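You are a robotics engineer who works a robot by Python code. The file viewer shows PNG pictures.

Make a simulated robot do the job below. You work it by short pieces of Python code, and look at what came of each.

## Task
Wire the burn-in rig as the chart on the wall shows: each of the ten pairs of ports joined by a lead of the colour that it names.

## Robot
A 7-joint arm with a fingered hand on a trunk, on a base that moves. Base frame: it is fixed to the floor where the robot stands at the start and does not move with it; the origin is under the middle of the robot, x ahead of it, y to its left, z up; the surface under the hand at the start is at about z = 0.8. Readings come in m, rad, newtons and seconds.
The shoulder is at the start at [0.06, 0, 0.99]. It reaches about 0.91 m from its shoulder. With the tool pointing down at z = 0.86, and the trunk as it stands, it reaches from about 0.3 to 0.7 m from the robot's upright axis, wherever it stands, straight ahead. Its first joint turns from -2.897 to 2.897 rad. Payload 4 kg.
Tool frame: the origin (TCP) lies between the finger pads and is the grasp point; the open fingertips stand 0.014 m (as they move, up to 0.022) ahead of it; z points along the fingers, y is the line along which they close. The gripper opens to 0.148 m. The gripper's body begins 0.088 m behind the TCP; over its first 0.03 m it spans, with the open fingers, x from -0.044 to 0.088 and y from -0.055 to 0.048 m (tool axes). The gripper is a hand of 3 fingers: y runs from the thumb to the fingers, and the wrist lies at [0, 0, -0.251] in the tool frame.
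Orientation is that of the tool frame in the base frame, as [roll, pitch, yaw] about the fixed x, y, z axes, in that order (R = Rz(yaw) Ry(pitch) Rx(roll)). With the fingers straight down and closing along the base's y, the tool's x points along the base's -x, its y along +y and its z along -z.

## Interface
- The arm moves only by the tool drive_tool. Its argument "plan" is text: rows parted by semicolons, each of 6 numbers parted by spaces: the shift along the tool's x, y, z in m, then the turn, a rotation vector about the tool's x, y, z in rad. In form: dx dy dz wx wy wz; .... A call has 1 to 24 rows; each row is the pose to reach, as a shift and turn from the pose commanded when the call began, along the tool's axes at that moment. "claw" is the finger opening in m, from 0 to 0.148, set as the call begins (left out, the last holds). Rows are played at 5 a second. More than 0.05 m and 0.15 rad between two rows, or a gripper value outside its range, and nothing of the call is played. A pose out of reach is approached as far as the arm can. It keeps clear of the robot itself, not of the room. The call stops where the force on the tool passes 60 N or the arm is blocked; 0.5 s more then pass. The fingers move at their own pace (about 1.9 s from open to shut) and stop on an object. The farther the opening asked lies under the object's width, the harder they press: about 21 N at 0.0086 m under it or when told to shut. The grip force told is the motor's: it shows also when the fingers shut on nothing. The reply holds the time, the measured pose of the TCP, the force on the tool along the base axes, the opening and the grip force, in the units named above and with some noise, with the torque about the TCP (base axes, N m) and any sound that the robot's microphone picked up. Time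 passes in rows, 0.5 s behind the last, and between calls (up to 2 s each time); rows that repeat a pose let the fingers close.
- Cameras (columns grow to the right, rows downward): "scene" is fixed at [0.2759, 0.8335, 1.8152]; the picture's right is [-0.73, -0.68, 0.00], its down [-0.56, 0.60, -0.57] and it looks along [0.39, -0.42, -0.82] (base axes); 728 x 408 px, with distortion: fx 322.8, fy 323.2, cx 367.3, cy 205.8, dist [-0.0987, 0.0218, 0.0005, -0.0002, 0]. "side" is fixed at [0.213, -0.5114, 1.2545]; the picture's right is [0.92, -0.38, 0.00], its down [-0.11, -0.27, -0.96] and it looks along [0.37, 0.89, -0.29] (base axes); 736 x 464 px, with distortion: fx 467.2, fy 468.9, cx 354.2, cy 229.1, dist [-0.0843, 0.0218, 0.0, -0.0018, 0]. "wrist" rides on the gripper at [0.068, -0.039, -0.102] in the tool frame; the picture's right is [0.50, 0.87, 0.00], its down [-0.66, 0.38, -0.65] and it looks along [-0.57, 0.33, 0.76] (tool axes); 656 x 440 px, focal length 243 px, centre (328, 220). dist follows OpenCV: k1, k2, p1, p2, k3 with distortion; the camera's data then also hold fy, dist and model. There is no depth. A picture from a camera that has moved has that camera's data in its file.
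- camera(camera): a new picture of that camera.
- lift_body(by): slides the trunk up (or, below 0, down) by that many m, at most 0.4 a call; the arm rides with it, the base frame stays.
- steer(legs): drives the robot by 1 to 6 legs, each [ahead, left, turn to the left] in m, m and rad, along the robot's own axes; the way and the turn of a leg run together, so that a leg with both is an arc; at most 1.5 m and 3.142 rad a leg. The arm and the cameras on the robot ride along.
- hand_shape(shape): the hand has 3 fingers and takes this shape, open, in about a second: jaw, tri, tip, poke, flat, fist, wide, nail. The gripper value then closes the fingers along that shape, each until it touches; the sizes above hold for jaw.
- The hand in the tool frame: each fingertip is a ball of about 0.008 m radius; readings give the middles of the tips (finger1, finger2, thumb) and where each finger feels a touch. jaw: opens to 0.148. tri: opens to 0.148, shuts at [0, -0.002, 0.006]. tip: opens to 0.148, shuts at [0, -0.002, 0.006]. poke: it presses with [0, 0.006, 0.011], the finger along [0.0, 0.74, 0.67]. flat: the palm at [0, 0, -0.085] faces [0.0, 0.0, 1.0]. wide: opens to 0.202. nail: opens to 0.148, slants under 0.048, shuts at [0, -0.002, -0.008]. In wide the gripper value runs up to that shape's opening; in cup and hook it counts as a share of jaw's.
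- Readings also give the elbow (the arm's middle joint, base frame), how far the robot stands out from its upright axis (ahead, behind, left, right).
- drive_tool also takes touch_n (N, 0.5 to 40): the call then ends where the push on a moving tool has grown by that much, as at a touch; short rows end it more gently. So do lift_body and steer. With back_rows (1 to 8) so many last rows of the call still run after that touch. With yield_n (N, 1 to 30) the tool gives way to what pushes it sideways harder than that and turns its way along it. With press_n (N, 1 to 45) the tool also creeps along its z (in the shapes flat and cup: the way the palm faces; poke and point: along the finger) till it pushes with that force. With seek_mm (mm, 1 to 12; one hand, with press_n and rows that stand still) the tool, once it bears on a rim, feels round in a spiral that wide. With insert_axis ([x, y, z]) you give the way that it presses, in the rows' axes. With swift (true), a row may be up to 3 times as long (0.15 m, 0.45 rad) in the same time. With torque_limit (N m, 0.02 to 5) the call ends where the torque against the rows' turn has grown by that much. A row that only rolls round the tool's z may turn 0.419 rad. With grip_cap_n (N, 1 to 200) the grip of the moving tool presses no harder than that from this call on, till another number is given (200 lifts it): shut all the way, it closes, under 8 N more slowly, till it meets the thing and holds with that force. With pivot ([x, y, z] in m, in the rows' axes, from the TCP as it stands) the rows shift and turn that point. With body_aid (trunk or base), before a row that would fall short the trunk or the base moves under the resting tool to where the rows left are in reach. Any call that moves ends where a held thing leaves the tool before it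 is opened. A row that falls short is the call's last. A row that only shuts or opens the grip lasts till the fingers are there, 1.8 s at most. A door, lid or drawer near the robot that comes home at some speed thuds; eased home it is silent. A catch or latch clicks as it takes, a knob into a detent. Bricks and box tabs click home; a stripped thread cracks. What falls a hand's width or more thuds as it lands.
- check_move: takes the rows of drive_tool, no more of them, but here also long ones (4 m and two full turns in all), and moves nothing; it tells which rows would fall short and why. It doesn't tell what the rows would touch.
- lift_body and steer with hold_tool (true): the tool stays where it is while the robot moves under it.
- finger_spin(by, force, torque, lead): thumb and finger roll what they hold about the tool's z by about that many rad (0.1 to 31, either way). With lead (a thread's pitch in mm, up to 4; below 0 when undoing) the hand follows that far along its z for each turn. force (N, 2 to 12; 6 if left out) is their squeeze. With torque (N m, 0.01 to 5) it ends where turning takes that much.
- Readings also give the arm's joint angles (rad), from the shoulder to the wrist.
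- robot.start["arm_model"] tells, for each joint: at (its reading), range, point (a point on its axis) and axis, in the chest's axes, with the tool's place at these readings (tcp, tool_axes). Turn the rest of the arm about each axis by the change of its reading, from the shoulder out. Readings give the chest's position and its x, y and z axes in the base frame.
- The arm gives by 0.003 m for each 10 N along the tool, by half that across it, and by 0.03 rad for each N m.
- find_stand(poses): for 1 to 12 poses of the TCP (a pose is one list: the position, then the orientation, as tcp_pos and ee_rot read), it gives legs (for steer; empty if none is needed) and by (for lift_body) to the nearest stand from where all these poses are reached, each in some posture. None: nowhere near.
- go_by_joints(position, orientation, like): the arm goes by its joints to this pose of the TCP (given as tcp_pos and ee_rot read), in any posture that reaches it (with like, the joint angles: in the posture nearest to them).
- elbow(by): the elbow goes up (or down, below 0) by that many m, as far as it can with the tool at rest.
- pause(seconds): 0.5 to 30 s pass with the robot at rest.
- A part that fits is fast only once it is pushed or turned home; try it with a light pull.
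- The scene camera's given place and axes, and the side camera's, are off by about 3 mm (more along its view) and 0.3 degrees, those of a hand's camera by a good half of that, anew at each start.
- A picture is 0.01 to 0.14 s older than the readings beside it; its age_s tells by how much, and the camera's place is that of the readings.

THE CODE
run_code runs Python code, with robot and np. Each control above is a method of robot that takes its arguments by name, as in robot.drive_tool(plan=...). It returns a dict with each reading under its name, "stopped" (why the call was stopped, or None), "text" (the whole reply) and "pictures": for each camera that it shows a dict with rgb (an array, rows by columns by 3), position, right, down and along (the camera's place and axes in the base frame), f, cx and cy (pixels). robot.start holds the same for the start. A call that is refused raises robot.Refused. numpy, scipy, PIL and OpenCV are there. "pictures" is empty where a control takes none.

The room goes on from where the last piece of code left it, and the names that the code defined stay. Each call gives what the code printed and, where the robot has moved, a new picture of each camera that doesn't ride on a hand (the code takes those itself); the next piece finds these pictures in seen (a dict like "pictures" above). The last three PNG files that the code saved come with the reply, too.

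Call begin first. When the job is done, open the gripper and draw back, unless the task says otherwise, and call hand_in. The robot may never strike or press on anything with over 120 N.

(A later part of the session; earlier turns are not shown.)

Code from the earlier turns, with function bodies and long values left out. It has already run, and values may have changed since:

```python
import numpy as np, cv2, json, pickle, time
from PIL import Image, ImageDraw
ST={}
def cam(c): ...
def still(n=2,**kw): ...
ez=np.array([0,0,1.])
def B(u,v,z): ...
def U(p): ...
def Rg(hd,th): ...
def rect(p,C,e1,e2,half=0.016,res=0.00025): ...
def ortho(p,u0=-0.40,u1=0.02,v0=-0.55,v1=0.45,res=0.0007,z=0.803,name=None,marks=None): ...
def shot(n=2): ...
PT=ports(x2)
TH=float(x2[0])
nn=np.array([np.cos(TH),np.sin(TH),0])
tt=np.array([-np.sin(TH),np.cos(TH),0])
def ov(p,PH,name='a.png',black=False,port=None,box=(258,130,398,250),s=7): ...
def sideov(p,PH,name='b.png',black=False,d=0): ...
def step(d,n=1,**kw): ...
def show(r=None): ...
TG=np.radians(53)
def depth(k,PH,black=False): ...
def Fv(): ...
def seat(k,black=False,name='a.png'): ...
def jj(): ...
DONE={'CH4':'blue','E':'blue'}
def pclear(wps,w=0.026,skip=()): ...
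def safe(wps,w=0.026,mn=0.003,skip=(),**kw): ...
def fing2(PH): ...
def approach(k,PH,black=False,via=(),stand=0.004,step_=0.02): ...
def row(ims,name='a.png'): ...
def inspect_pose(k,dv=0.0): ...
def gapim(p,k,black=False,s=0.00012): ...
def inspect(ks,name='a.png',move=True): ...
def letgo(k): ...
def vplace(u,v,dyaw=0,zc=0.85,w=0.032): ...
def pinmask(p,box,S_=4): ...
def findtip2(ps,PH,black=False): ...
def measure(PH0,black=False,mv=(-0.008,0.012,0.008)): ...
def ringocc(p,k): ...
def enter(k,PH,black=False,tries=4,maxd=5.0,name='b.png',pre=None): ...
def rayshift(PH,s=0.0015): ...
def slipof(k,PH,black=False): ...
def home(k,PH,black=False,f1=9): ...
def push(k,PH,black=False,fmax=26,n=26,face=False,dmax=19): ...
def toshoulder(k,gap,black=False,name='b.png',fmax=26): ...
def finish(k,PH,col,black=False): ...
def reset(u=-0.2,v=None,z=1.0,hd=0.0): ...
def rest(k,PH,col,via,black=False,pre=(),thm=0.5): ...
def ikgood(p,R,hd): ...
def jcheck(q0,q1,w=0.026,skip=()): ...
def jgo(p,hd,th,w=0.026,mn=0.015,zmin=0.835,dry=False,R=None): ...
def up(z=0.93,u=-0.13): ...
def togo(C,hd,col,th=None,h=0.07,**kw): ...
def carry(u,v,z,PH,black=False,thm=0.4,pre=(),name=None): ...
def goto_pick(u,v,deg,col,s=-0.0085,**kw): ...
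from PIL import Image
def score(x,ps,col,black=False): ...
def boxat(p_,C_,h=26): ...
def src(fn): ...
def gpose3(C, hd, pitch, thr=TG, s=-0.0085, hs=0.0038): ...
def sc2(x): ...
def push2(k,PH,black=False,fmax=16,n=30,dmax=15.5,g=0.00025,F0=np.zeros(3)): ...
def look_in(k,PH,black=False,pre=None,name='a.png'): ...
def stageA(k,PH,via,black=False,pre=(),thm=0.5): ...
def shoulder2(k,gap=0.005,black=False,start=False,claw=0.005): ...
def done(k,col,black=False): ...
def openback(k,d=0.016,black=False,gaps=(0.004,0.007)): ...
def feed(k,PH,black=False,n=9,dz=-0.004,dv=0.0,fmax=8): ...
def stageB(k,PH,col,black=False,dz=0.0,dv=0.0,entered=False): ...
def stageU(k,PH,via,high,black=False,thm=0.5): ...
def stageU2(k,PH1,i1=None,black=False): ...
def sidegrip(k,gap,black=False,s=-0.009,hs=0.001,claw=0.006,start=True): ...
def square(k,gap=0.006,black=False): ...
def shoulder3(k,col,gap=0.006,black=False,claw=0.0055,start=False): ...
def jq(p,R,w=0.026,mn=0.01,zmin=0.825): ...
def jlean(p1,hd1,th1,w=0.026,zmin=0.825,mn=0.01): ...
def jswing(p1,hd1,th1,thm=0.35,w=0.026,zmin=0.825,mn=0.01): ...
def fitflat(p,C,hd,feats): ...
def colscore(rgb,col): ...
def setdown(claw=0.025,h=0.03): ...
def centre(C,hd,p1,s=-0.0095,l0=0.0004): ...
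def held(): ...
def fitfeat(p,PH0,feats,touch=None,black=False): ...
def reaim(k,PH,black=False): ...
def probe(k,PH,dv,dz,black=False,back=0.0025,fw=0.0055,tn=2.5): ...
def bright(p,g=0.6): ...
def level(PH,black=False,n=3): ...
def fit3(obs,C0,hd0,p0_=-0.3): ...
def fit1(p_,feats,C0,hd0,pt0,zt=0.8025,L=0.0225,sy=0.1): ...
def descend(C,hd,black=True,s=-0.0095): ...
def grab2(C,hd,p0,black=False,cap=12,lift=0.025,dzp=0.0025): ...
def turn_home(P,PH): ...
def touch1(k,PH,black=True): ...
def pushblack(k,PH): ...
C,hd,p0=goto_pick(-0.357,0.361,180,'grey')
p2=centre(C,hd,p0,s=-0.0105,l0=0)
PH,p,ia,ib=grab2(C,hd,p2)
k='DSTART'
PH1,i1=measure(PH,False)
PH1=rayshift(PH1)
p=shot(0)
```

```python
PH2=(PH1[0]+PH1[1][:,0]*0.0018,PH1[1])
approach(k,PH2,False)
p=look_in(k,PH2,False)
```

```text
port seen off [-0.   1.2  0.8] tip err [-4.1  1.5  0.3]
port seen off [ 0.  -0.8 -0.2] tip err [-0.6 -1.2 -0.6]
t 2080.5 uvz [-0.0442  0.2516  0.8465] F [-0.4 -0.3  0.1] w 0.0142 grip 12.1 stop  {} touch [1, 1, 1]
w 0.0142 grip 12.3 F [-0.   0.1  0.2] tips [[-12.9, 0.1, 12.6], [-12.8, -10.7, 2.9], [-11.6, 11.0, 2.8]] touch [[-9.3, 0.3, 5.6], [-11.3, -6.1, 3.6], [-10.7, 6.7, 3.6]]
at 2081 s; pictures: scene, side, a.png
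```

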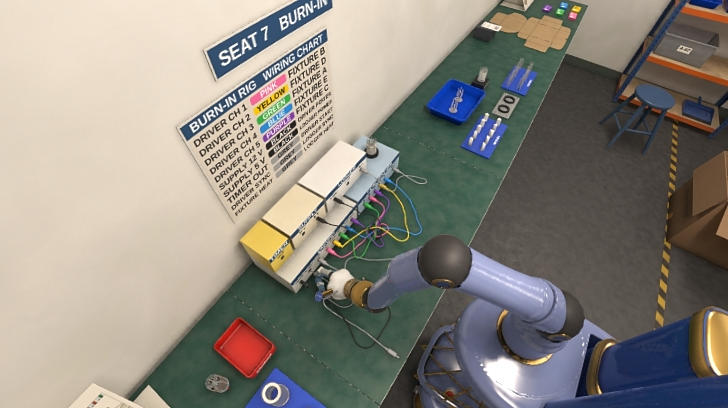

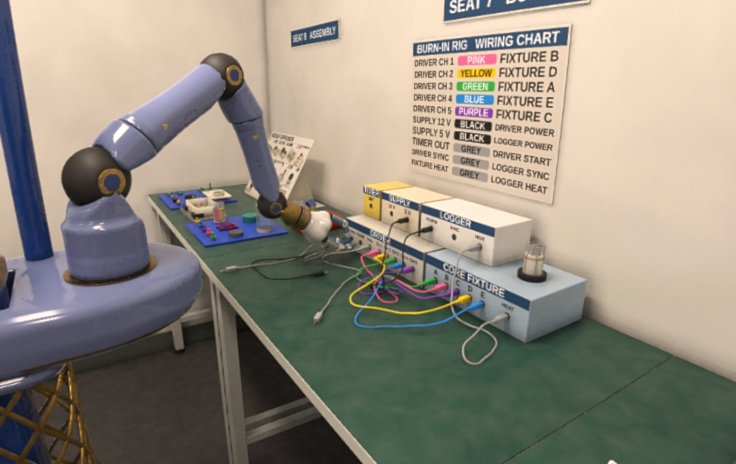

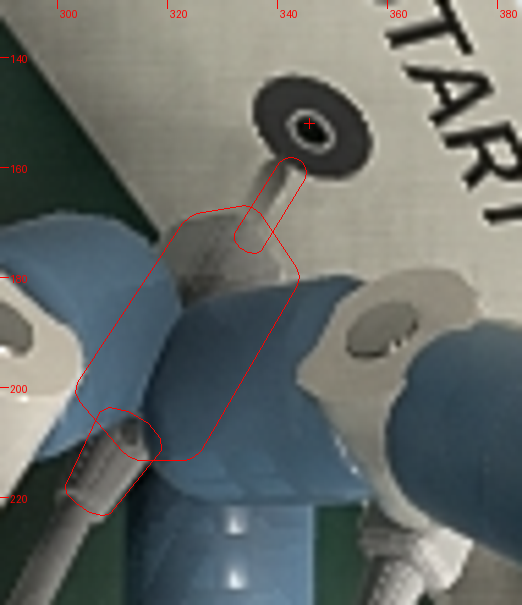

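```python
res=stageB(k,PH2,'grey'); print(res)
```

```text
depth -0.2 [-1.3  0.1 -0.2] miss v,z [-2.2 -1.9] ring 0.51
depth 1.7 [-1.3 -0.3  0. ] miss v,z [2.  4.4] ring 0.11
entered True ring 0.12
force 2.0:-2,-0.1,-0.1 | 4.7:-3,-0.5,0.2 | 6.0:-4,0.3,0.6 | 6.8:-4,0.6,0.9 | 7.1:-4,0.6,0.5 | 8.3:-6,-0.8,1.5 | 9.6:-8,-0.2,0.3 | 9.6:-7,-0.9,-0.8 | 9.8:-10,-0.8,0.6 | 11.4:-11,-0.4,0.4 | 9.7:-12,-0.7,-0.8 | 11.4:-12,-0.8,-0.3 | 11.8:-14,1.1,-0.2 w 0.0165
w 0.0165 grip 12.3 F [-13.8   1.1  -0.2] tips [[-13.8, 0.7, 12.7], [-13.0, -10.2, 3.5], [-12.4, 11.7, 3.5]] touch [None, [-12.6, -5.9, 4.2], [-12.2, 6.8, 4.4]]
force
at 2097 s; pictures: scene, side, c.png, b.png
```

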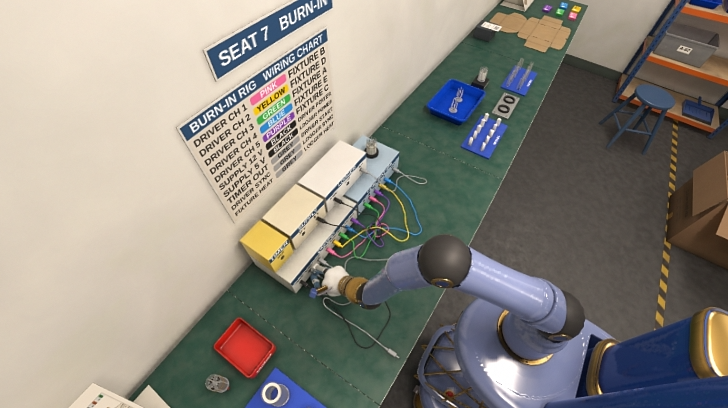

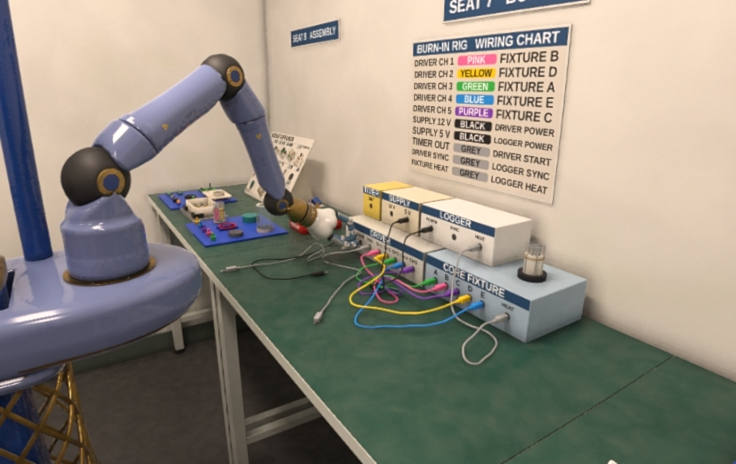

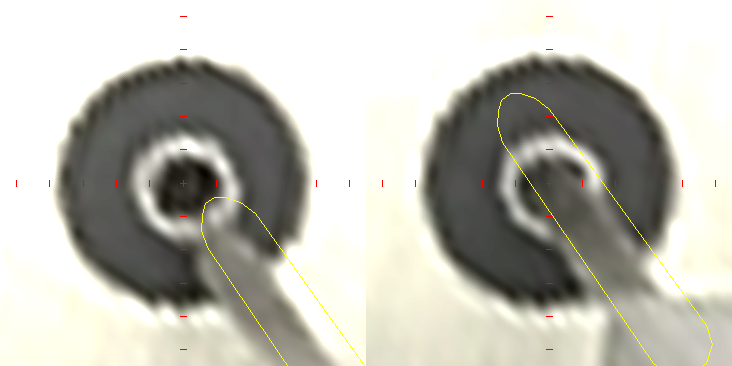

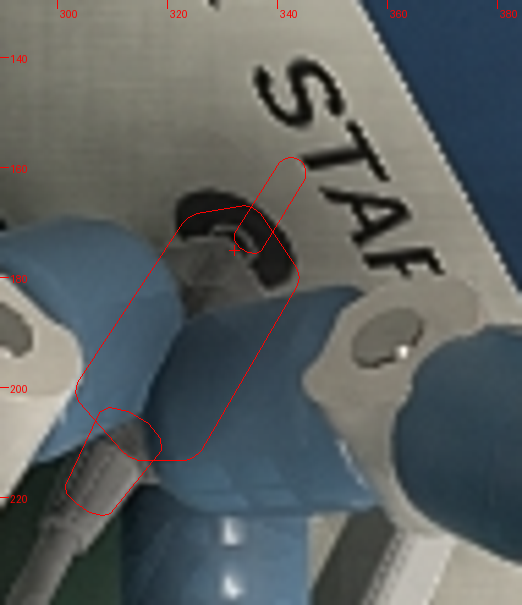

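```python
p=openback(k,0.012,gaps=(0.003,0.005,0.007))
```

```text
t 2100.8 uvz [-0.0372  0.2528  0.8499] F [0.4 0.1 0.2] w 0.023 grip 0.1 stop  {} touch []
at 2101 s; pictures: scene, side, a.png
```

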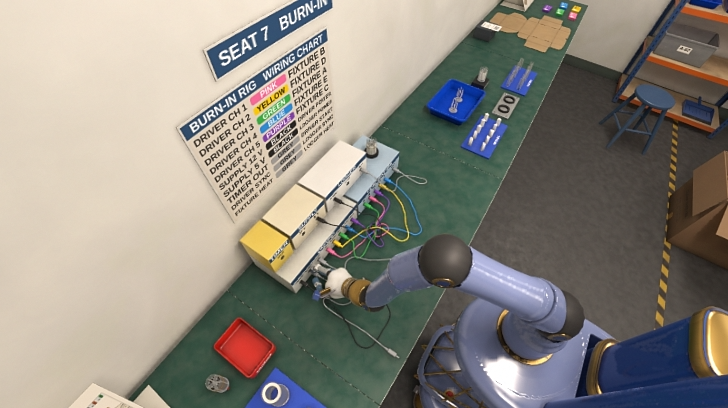

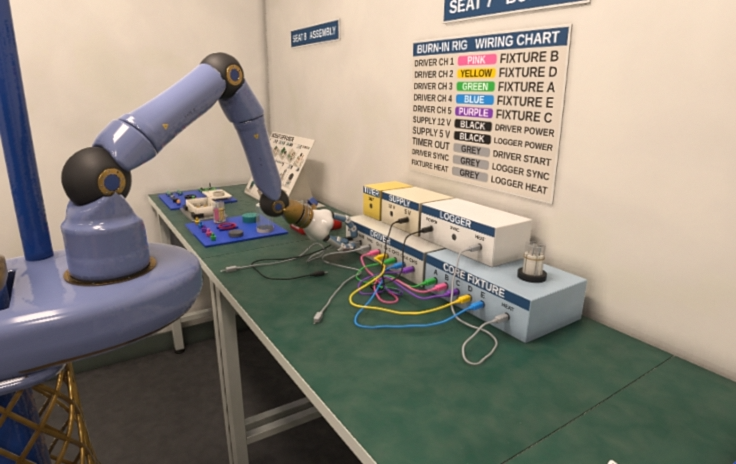

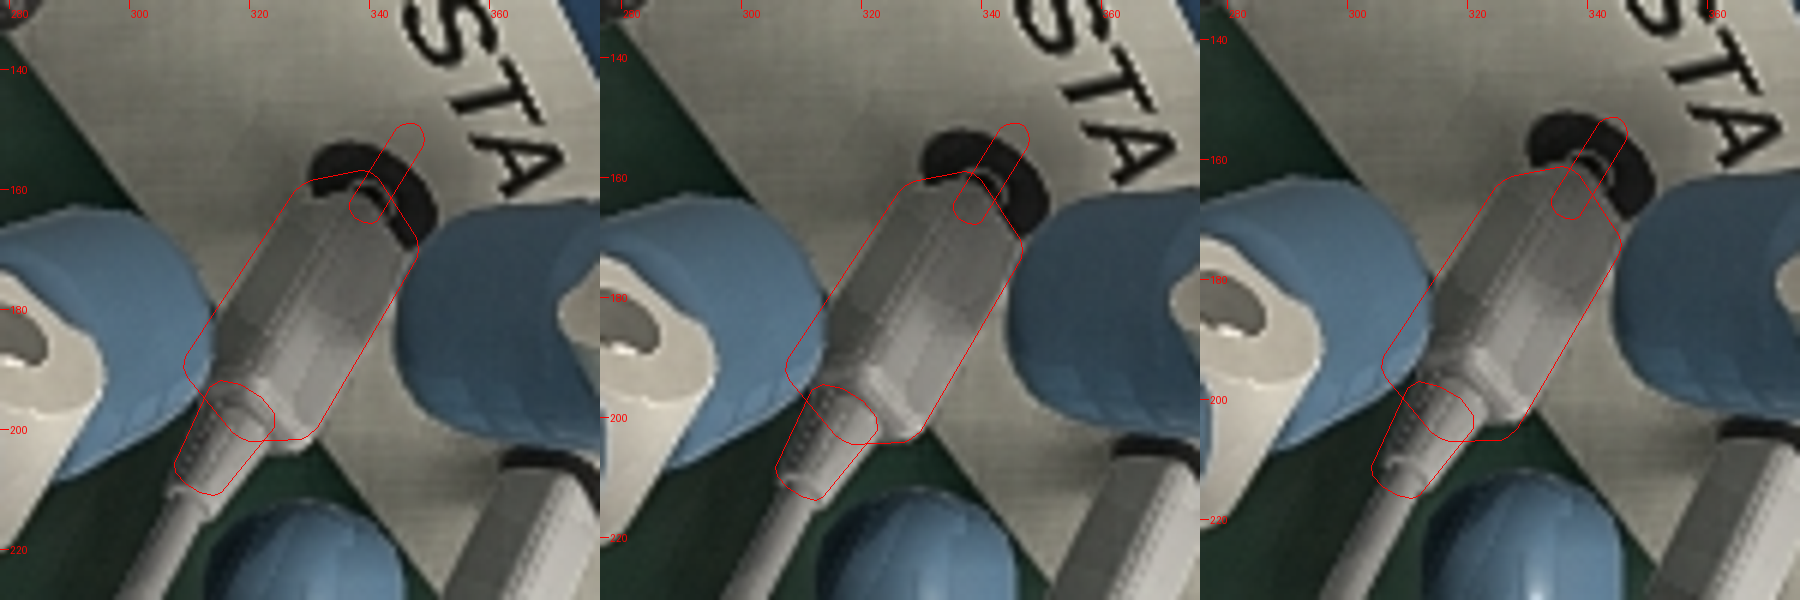

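```python
still(1,grip_cap_n=200); square(k,0.0045); res=shoulder3(k,'grey',gap=0.0045); print(res)
```

```text
t 2104.5 uvz [-0.0375  0.2516  0.8434] F [-0.3 -0.1 -0.3] w 0.0231 grip 0.0 stop  {} touch []
w 0.0158 grip 5.3 F [-1.3 -0.6  1.2] tips [[-11.1, 0.5, 13.3], [-19.8, -8.3, -0.1], [-20.3, 11.3, 0.4]] touch [[-5.6, 0.0, 5.5], [-15.6, -3.5, 1.2], [-18.4, 5.1, 0.4]]
snap 8.2:-2,-1.7,2.5 | 10.6:-4,-1.4,1.5 | 10.7:-6,-0.2,1.7 | 10.7:-6,-0.9,0.9 | 10.4:-8,-0.4,1.1 | 10.5:-7,-0.1,0.1 | 12.2:-10,0.6,2.0 | 11.0:-8,-0.0,0.8 | 11.0:-9,0.1,1.6 | 11.5:-12,-0.6,1.0 | 12.6:-14,-1.2,0.3 | 14.3:-10,0.1,0.1 | 14.6:-9,0.9,0.2 [snap] w 0.0156
w 0.0156 grip 4.9 F [-9.3  0.9  0.2] tips [[-12.8, 0.9, 11.7], [-20.9, -9.0, 1.1], [-21.0, 12.7, 0.1]] touch [[-9.8, -2.1, 5.5], [-16.8, -3.7, -0.6], [-16.3, 7.3, -1.1]]
t 2116.5 uvz [-0.039   0.251   0.8459] F [ 0.   0.7 -0.1] w 0.0232 grip 0.1 stop  {} touch []
t 2117.8 uvz [-0.0488  0.2497  0.8664] F [-0.4 -1.1  0.3] w 0.0238 grip 0.1 stop  {} touch []
snap
at 2119 s; pictures: scene, side, b.png, a.png
```

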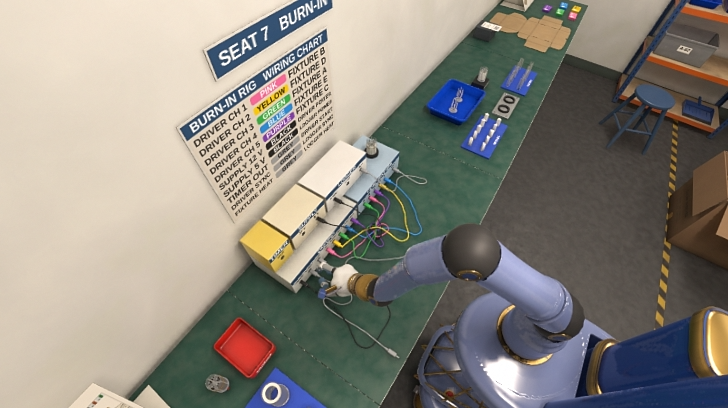

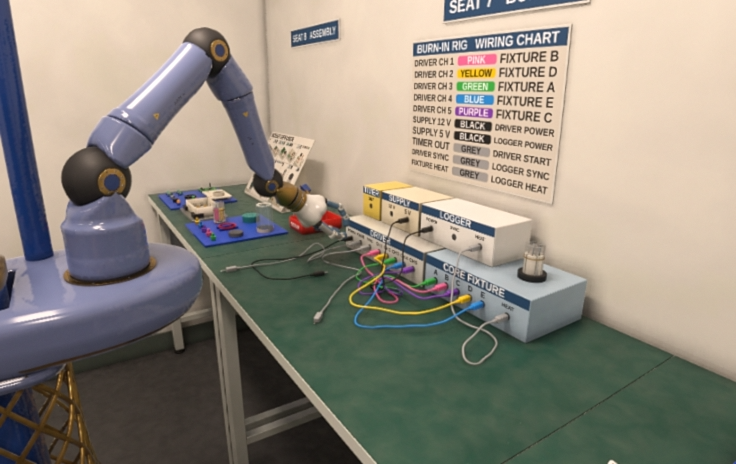

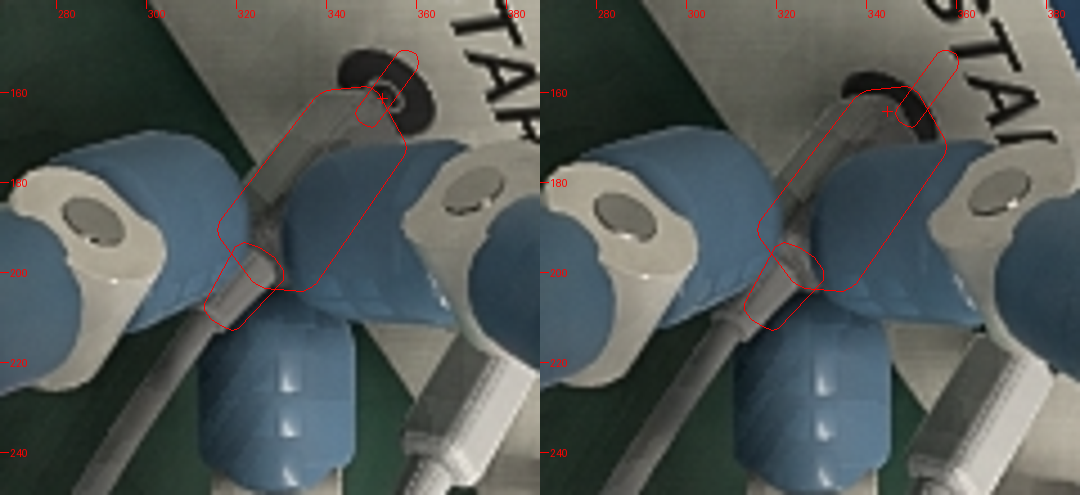

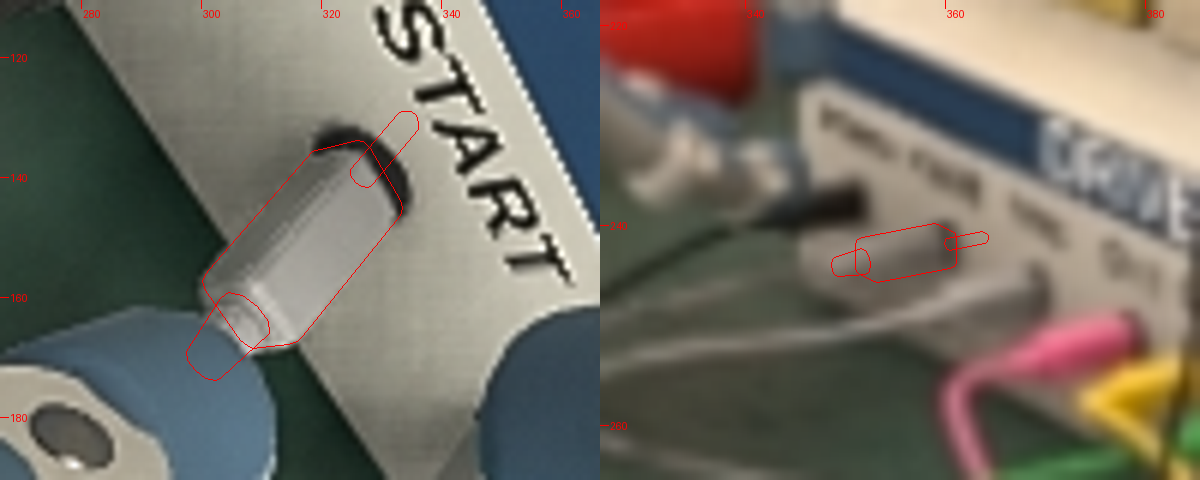

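```python
up(); jswing(B(-0.15,0.05,0.99),TH,TG); ortho(cam('scene'),name='a.png',v0=-0.2,v1=0.5)
src(inspect_pose); src(gapim); src(safe)
for kk in ('DSTART','CH3','5V'):
    P_,R=inspect_pose(kk,0); print(kk,U(P_),[ (U(P_+R[:,i])-U(P_)).round(2) for i in range(3)], U(P_+R@np.array([0.068,-0.039,-0.102])))
```

```text
inspect_pose : PT k subscr 0.001 nn * - dv tt * + 0.158 ez * + =>cpos, cpos; RI CPN @ - RI tuple2 return_value
gapim : PT k subscr 0.013 nn * - =>Cp; rect p PT k subscr 0.014 nn * - tt unary_negative nn unary_negative 0.022 s ('half', 'res') ()6 unpack_sequence2 =>im, g; Image fromarray|self im None None slice2 70 -70 slice2 tuple2 subscr ()1 =>im; ImageDraw Draw|self im ()1 =>D_, D_; text|self (3, 3) k 'red' ('fill',) ()3 ; im return_value
safe : pclear wps, w skip ()3 =>c; c 0 subscr mn bool(<) if_false14 RuntimeError 'clearance ' c format_simple string2 ()1 raise_varargs1 chk wps 0.2 0.45 ()3 =>t; t startswith|self 'every row' ()1 to_bool if_true11 RuntimeError t ()1 raise_varargs1 path wps tuple1 'quiet' True map1 kw dict_merge1 ()1 =>r; r 'stopped' subscr to_bool if_true51 np linalg norm|self ST 'p' subscr wps -1 subscr 0 subscr - ()1 0.008 bool(>) if_false21 show ()0 ; RuntimeError 'did not arrive' ()1 raise_varargs1 r return_value
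DSTART [-0.0558  0.2521  0.878 ] [array([ 0.85, -0.5 ,  0.18]), array([-0.49, -0.87, -0.1 ]), array([ 0.21, -0.  , -0.98])] [-0.0004  0.2519  0.9941]
CH3 [-0.0558  0.0871  0.878 ] [array([ 0.85, -0.5 ,  0.18]), array([-0.49, -0.87, -0.1 ]), array([ 0.21, -0.  , -0.98])] [-0.0004  0.0869  0.9941]
5V [0.0043 0.119  0.9681] [array([ 0.85, -0.5 ,  0.18]), array([-0.49, -0.87, -0.1 ]), array([ 0.21, -0.  , -0.98])] [0.0598 0.1188 1.0841]
at 2122 s; pictures: scene, side, a.png
```

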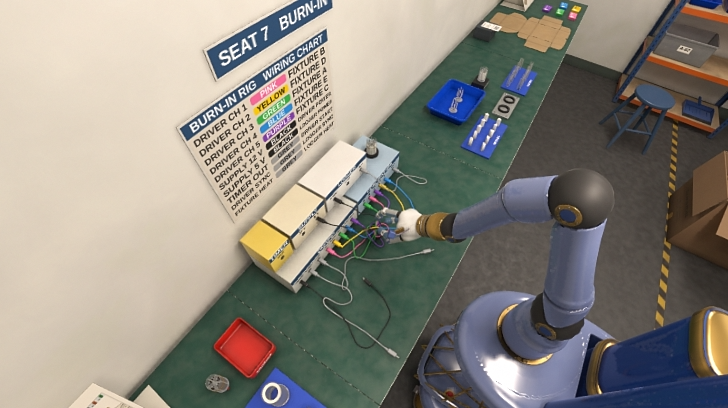

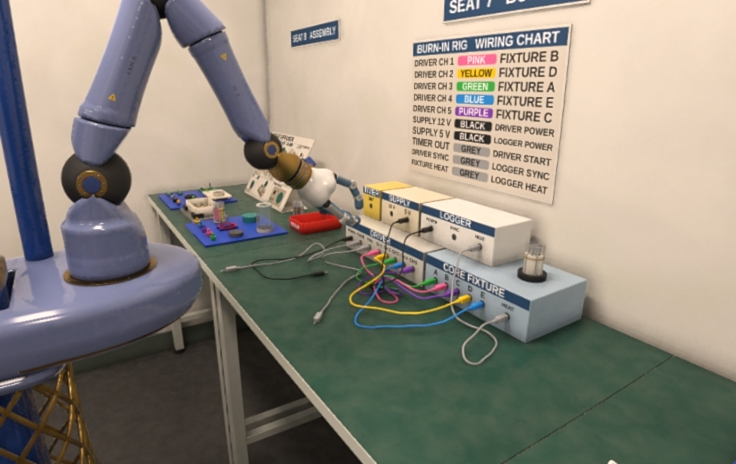

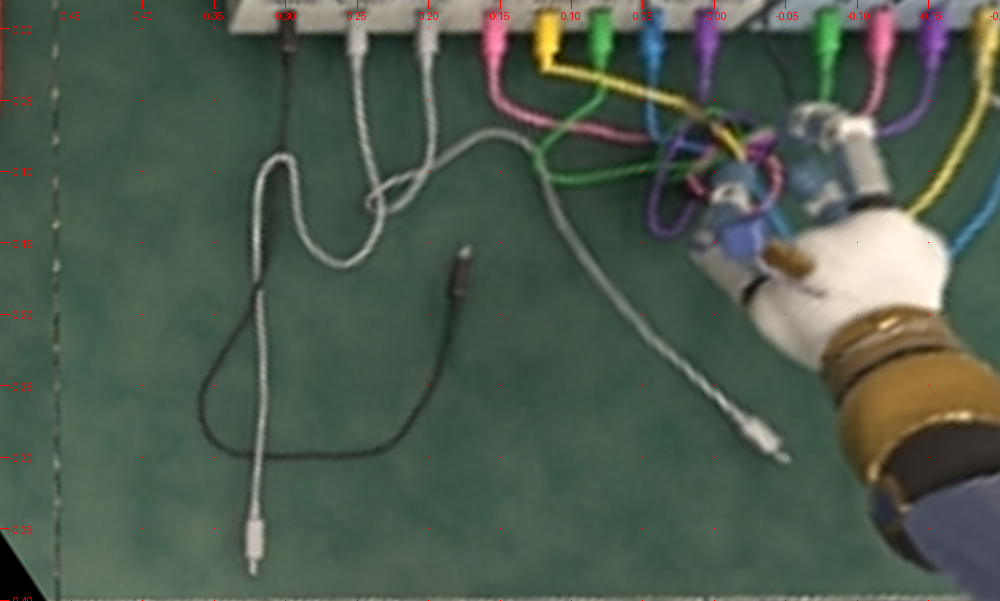

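```python
jswing(B(-0.14,0.24,0.99),TH,TG)
p=inspect(['DPOW','DSTART','DSYNC','CH1']); Image.fromarray(bright(p)['rgb']).resize((984,660)).save('c.png'); jj()
```

```text
cam [-0.0025  0.2309  0.9963]
q [0.122, 0.901, 0.525, 1.445, 2.47, -0.759, -0.38] elbow [-0.36  0.1   1.29]
at 2127 s; pictures: scene, side, a.png, c.png
```

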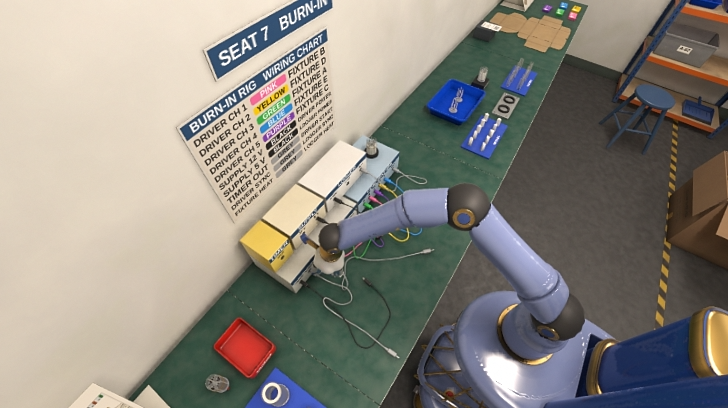

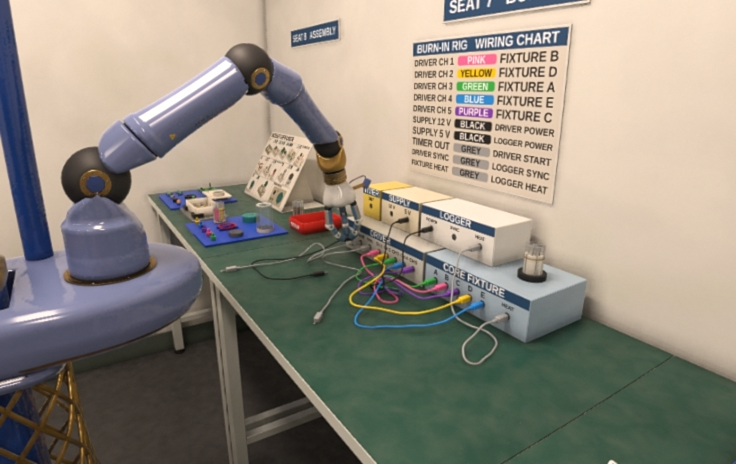

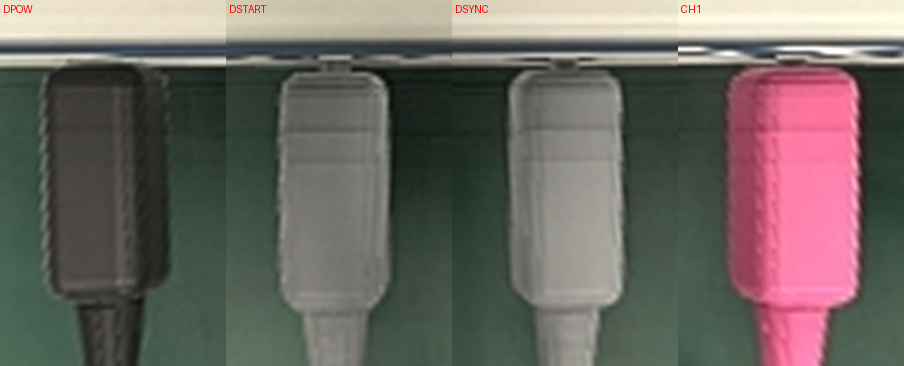

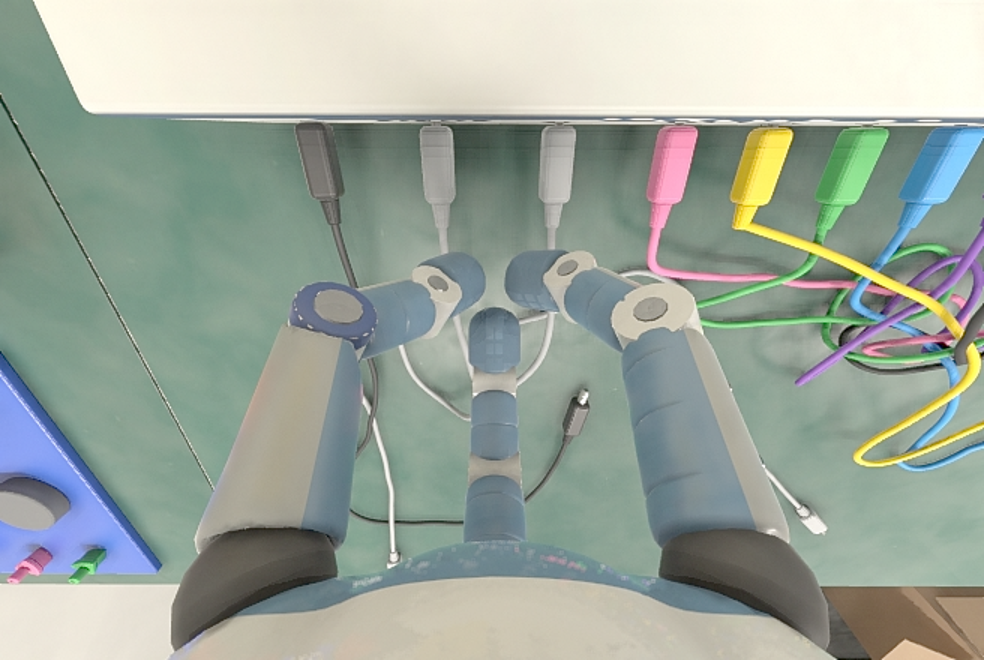

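```python
src(rect)
def gapzoom(p,k,s=0.00006,half=0.011):
    im,g=rect(p,PT[k]-0.004*nn,-tt,-nn,half=half,res=s)
    im=Image.fromarray(im); D_=ImageDraw.Draw(im); D_.text((3,3),k,fill='red')
    n=im.size[0]
    for mm in range(0,6):
        y=n/2+(mm*0.001-0.004)/s; D_.line([(0,y),(14 if mm==0 else 7,y)],fill='red')
    return im
ps=[shot(0) for _ in range(3)]
pa=dict(ps[0]); pa['rgb']=np.mean([q_['rgb'] for q_ in ps],0).astype(np.uint8)
row([gapzoom(pa,kk) for kk in ('DPOW','DSTART','DSYNC','CH1','CH2')],'a.png')
Image.fromarray(pa['rgb'][65:125,180:420]).resize((1680,420),Image.BICUBIC).save('b.png')
Image.fromarray(pa['rgb'][65:125,416:656]).resize((1680,420),Image.BICUBIC).save('c.png')
```

```text
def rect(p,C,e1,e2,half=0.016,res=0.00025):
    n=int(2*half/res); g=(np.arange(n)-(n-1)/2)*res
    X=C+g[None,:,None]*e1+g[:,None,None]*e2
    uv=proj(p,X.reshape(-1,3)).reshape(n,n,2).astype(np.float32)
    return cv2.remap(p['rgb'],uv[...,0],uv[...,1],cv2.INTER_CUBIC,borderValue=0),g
at 2127 s; pictures: a.png, b.png, c.png
```

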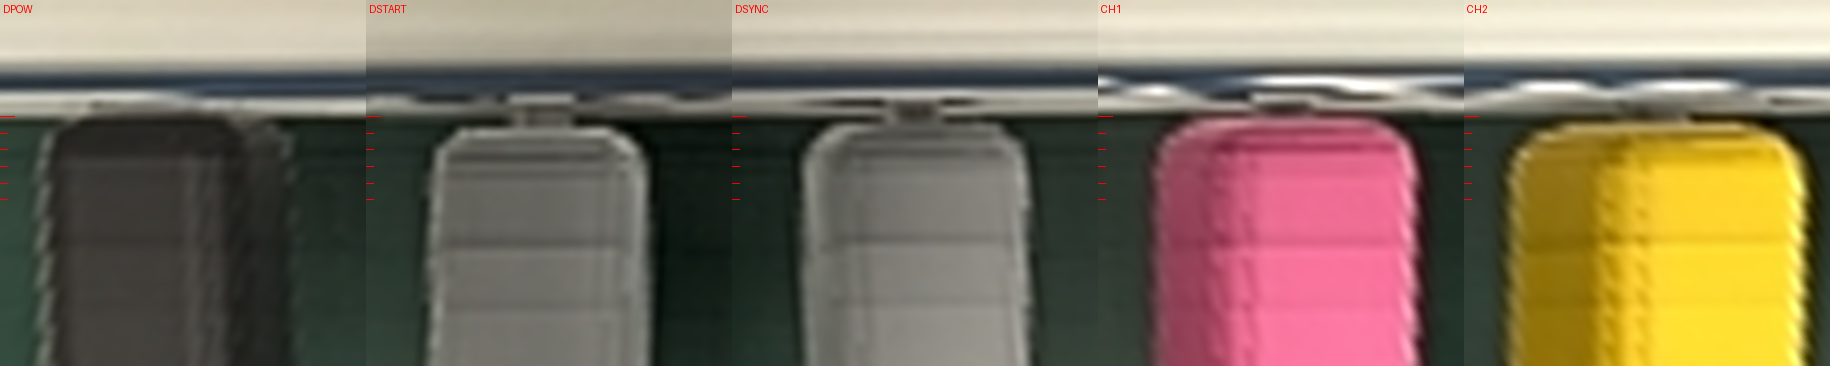

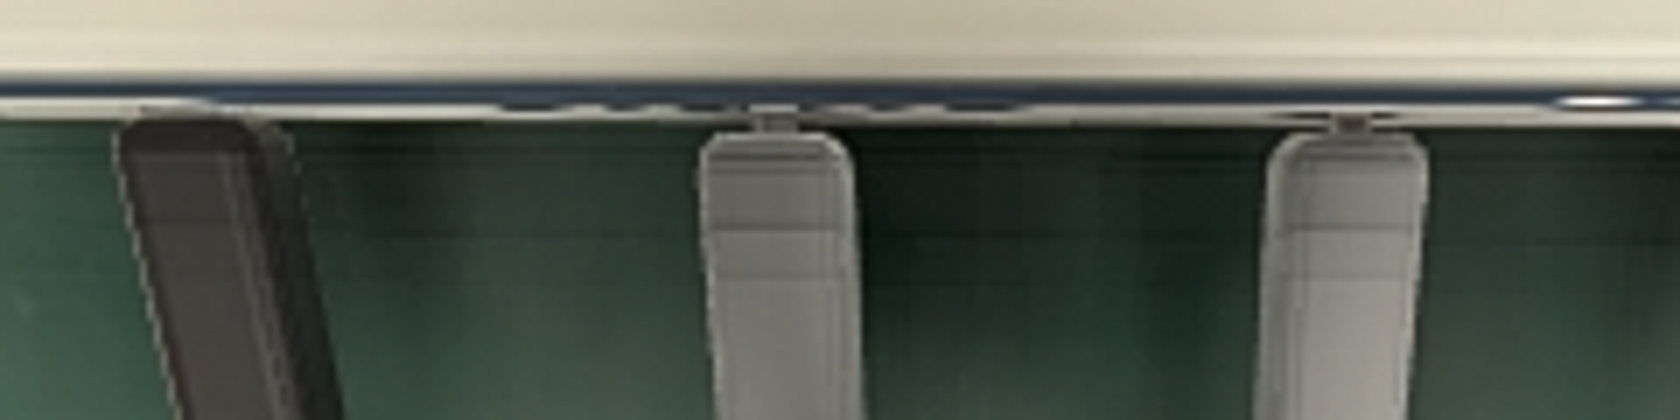

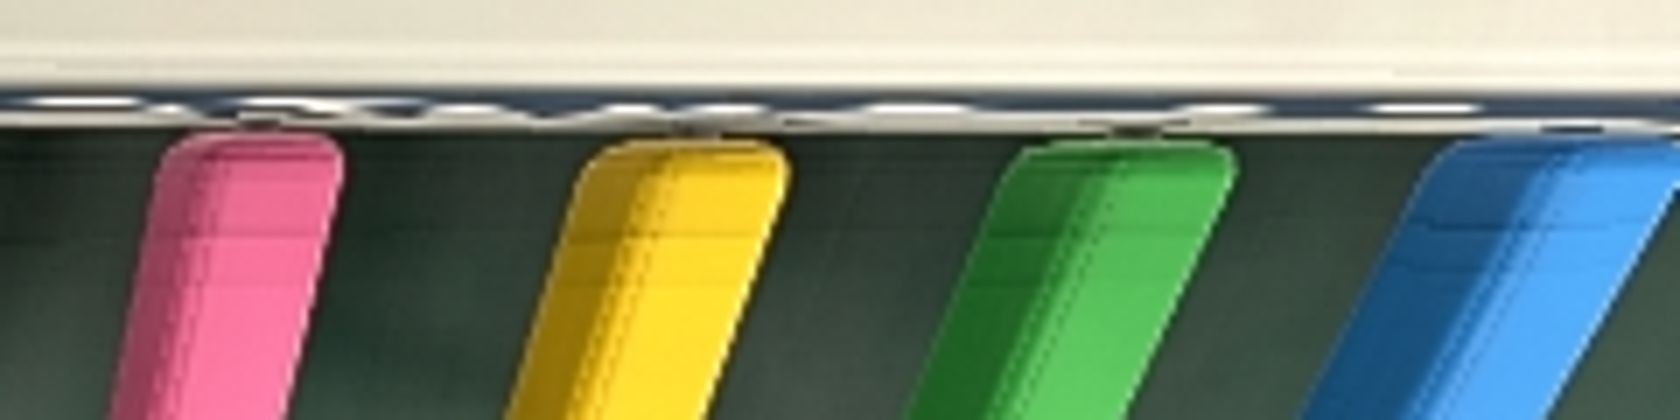

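```python
for f in (sidegrip,push2,letgo,seat,depth,pclear): src(f)
```

```text
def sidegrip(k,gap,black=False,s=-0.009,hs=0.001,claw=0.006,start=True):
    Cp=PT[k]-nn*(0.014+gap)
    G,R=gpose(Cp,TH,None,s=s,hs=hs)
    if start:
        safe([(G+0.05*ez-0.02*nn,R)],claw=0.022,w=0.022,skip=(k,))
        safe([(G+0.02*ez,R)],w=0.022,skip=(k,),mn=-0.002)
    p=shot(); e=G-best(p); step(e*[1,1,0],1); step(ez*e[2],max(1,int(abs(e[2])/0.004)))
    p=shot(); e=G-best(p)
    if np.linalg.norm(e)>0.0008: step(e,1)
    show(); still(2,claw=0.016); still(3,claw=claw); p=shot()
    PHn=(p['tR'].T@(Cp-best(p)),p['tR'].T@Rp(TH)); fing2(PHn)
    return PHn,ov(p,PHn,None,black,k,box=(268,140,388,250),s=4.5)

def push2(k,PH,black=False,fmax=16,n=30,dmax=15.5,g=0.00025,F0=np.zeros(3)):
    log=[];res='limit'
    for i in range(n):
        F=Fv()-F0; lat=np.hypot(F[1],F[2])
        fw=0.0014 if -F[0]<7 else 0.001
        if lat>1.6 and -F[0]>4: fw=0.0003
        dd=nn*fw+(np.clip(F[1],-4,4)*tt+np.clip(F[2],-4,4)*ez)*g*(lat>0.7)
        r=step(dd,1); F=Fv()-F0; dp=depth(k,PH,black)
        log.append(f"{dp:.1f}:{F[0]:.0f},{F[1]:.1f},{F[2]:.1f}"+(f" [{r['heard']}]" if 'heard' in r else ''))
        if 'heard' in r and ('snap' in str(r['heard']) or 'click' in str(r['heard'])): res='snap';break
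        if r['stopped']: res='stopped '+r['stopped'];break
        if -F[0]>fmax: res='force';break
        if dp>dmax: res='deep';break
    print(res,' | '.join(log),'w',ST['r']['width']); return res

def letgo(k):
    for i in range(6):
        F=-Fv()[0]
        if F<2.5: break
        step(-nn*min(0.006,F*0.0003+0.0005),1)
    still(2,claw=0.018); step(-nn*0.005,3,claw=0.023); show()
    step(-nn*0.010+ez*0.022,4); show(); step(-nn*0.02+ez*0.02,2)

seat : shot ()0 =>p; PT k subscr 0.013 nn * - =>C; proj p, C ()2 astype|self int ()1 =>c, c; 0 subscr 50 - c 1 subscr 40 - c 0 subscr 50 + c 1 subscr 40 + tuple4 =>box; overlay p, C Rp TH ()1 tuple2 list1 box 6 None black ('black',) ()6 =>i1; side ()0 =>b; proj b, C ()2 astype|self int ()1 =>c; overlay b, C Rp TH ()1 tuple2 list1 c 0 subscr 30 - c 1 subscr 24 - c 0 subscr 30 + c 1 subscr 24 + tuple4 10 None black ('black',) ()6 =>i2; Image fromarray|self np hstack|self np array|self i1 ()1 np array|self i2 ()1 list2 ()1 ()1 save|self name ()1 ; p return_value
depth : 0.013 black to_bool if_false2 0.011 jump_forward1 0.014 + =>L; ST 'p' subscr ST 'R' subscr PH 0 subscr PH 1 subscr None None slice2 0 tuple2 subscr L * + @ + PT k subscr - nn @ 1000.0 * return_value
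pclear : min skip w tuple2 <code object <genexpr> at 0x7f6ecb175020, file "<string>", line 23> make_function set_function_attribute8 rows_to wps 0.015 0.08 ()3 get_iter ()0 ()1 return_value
at 2127 s; pictures: none, as the robot has not moved
```

```python
def leave_inspect(v=None):
    p_=U(ST['p']); v=p_[1] if v is None else v
    safe([(B(p_[0]-0.02,p_[1],p_[2]+0.04),ST['R']),(B(-0.13,v,max(0.96,p_[2]+0.04)),Rg(TH,TG))],w=0.023,mn=-0.004,skip=tuple(DONE)); jj()
def repush(k,black=False,fmax=15,gap=0.001):
    PHn,i1=sidegrip(k,gap,black,s=-0.019,hs=-0.0035,claw=0.0055,start=True)
    res=push2(k,PHn,black,fmax=fmax,dmax=(16 if black else 19)); fing2(PHn)
    p=shot(0); row([i1,ov(p,PHn,None,black,k,box=(268,140,388,250),s=4.5)],'b.png')
    letgo(k); return res
leave_inspect(0.252)
still(1,grip_cap_n=200)
print(repush('DSTART'))
```

```text
q [-0.178, 0.459, 0.264, 2.272, 0.752, -0.627, 0.578] elbow [-0.46  0.15  1.39]
t 2135.4 uvz [-0.0322  0.2517  0.8424] F [ 0.7  0.4 -0.7] w 0.0214 grip 0.0 stop  {} touch []
w 0.0139 grip 5.1 F [-1.3  1.2  0.5] tips [[-8.6, -1.8, 14.2], [-20.0, -12.0, -0.1], [-18.6, 8.7, -1.2]] touch [[-4.1, -1.5, 7.3], [-16.8, -5.3, 1.3], [-14.8, 4.6, -0.8]]
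force 13.1:-4,1.4,1.3 | 13.6:-5,-1.3,0.7 | 13.8:-7,-0.5,1.3 | 14.2:-8,-0.5,1.2 | 13.6:-9,0.3,1.2 | 14.0:-9,0.2,0.6 | 16.3:-11,-0.7,-0.5 | 16.3:-11,-0.7,0.9 | 16.7:-12,0.1,-0.7 | 16.7:-13,1.7,0.5 | 16.8:-12,2.2,2.3 | 17.2:-12,1.3,0.3 | 17.3:-12,1.0,0.8 | 17.8:-15,-0.6,2.0 w 0.0141
w 0.0141 grip 11.1 F [-15.3  -0.6   2. ] tips [[-11.0, -0.6, 11.9], [-21.1, -11.9, -1.8], [-18.5, 9.2, -1.1]] touch [[-6.2, -1.7, 4.5], [-18.7, -7.9, -2.0], [-18.4, 4.5, -0.6]]
t 2147.9 uvz [-0.0364  0.2524  0.8445] F [-0.7  0.7 -0.7] w 0.0235 grip 0.1 stop  {} touch []
t 2149.0 uvz [-0.0461  0.2527  0.8659] F [-0.2  0.  -0.6] w 0.0234 grip 0.0 stop  {} touch []
force
at 2150 s; pictures: scene, side, b.png
```

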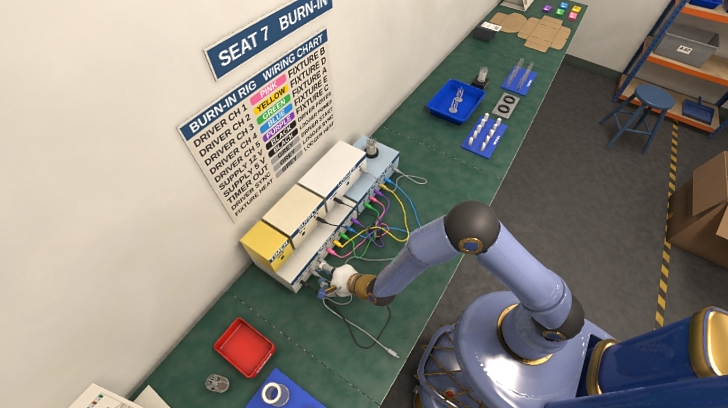

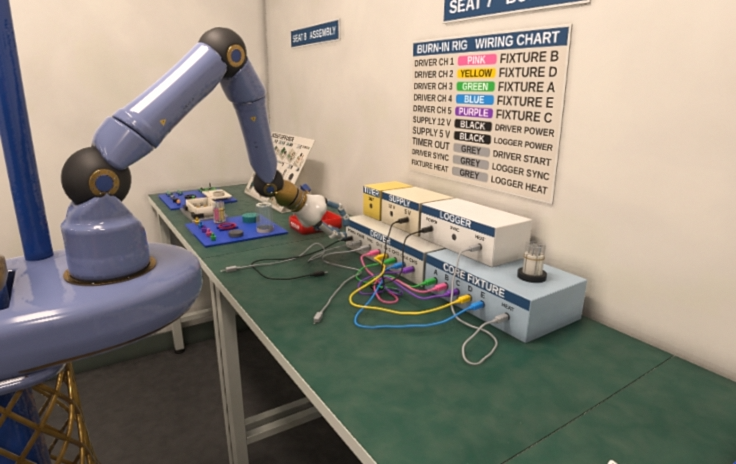

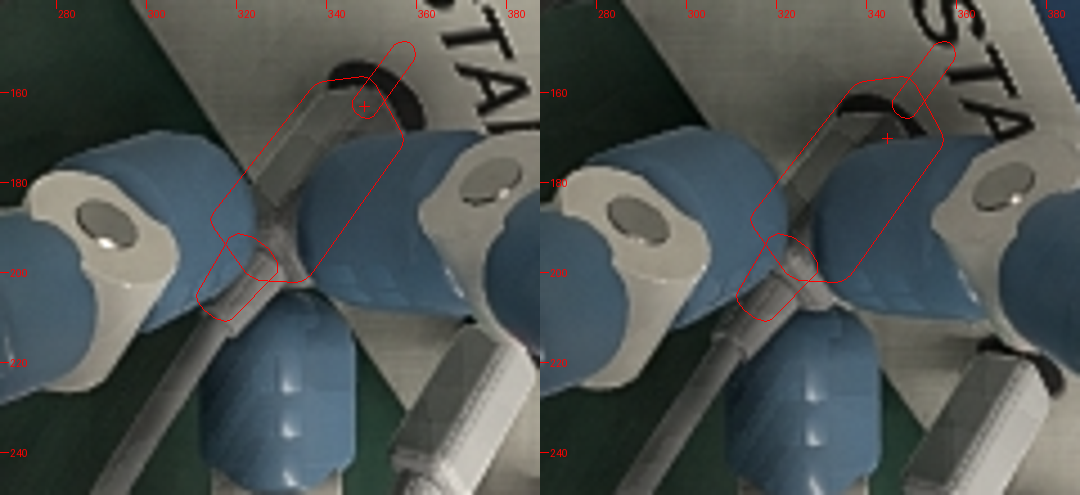

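```python
def avgshot(n=3):
    ps=[shot(0) for _ in range(n)]
    pa=dict(ps[0]); pa['rgb']=np.mean([q_['rgb'] for q_ in ps],0).astype(np.uint8); return pa
p=inspect(['DPOW','DSTART','DSYNC','CH1'])
pa=avgshot(); row([gapzoom(pa,kk) for kk in ('DPOW','DSTART','DSYNC','CH1','CH2')],'a.png')
Image.fromarray(pa['rgb'][65:125,180:420]).resize((1680,420),Image.BICUBIC).save('b.png')
```

```text
cam [0.0038 0.2315 0.9948]
at 2154 s; pictures: scene, side, a.png, b.png
```

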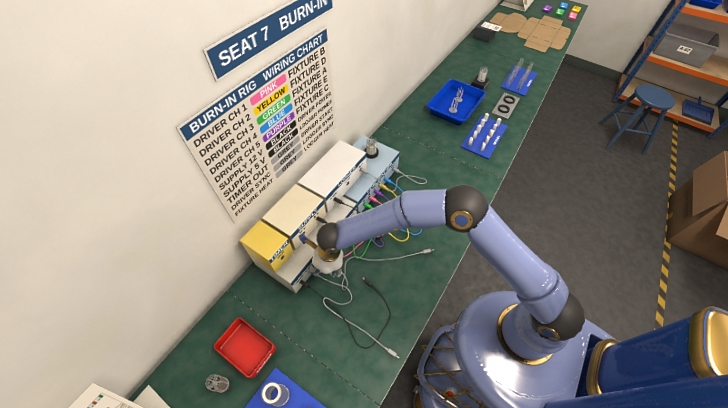

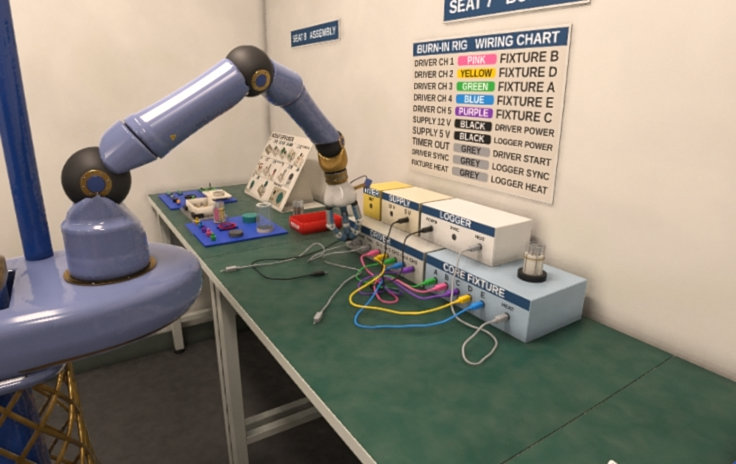

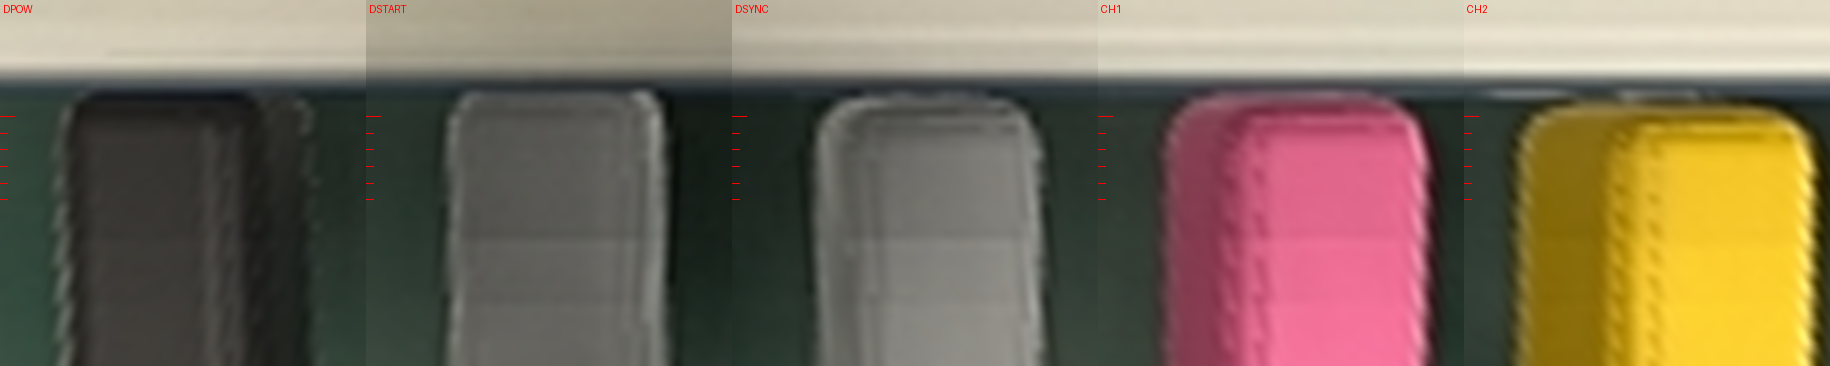

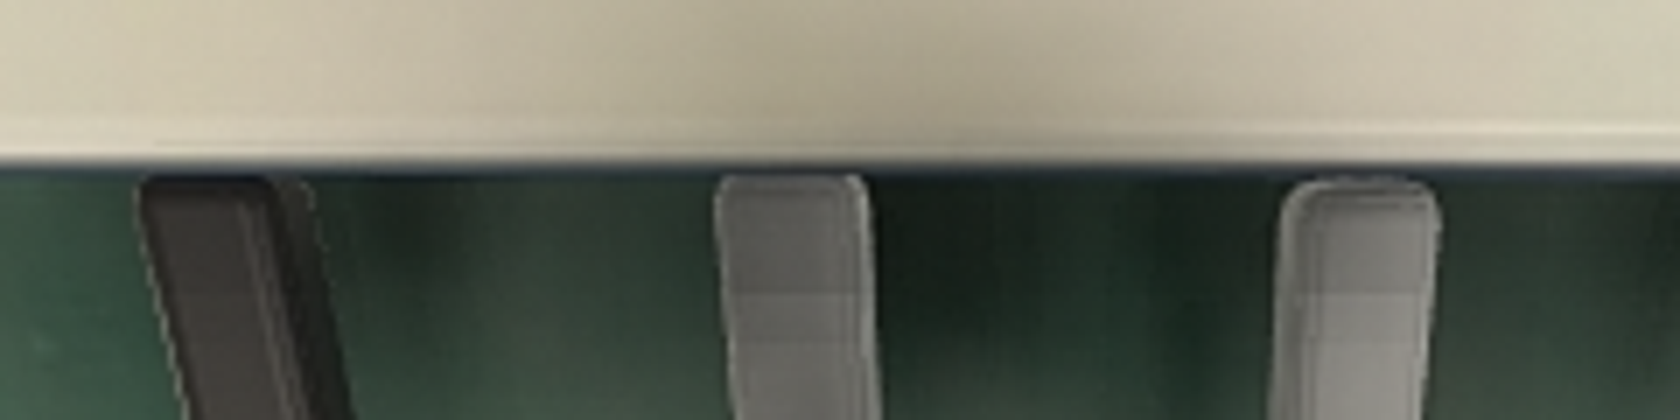

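```python
def camto(u,v,z=None,n=2):
    for i in range(n):
        p=shot(); c=np.mean([U(shot(0)['position']) for _ in range(2)],0)
        d=np.array([u-c[0],v-c[1],0 if z is None else z-c[2]])
        if np.linalg.norm(d)<0.001: break
        safe([(ST['p']+d[0]*nn+d[1]*tt+d[2]*ez,ST['R'])],w=0.023,mn=-0.002,step=0.012)
    shot(); pa=avgshot(); print('cam',U(pa['position']),Fv()); return pa
pa=camto(-0.002,0.185)
row([gapzoom(pa,kk,s=0.00007) for kk in ('DPOW','DSTART','DSYNC','CH1')],'a.png')
row([gapzoom(pa,kk,s=0.00007) for kk in ('CH2','CH3','CH4','CH5')],'b.png')
Image.fromarray(bright(pa)['rgb']).resize((1312,880)).save('c.png')
```

```text
cam [-0.0017  0.1856  0.9941] [-0.2  0.2  0.2]
at 2157 s; pictures: scene, side, a.png, b.png, c.png
```

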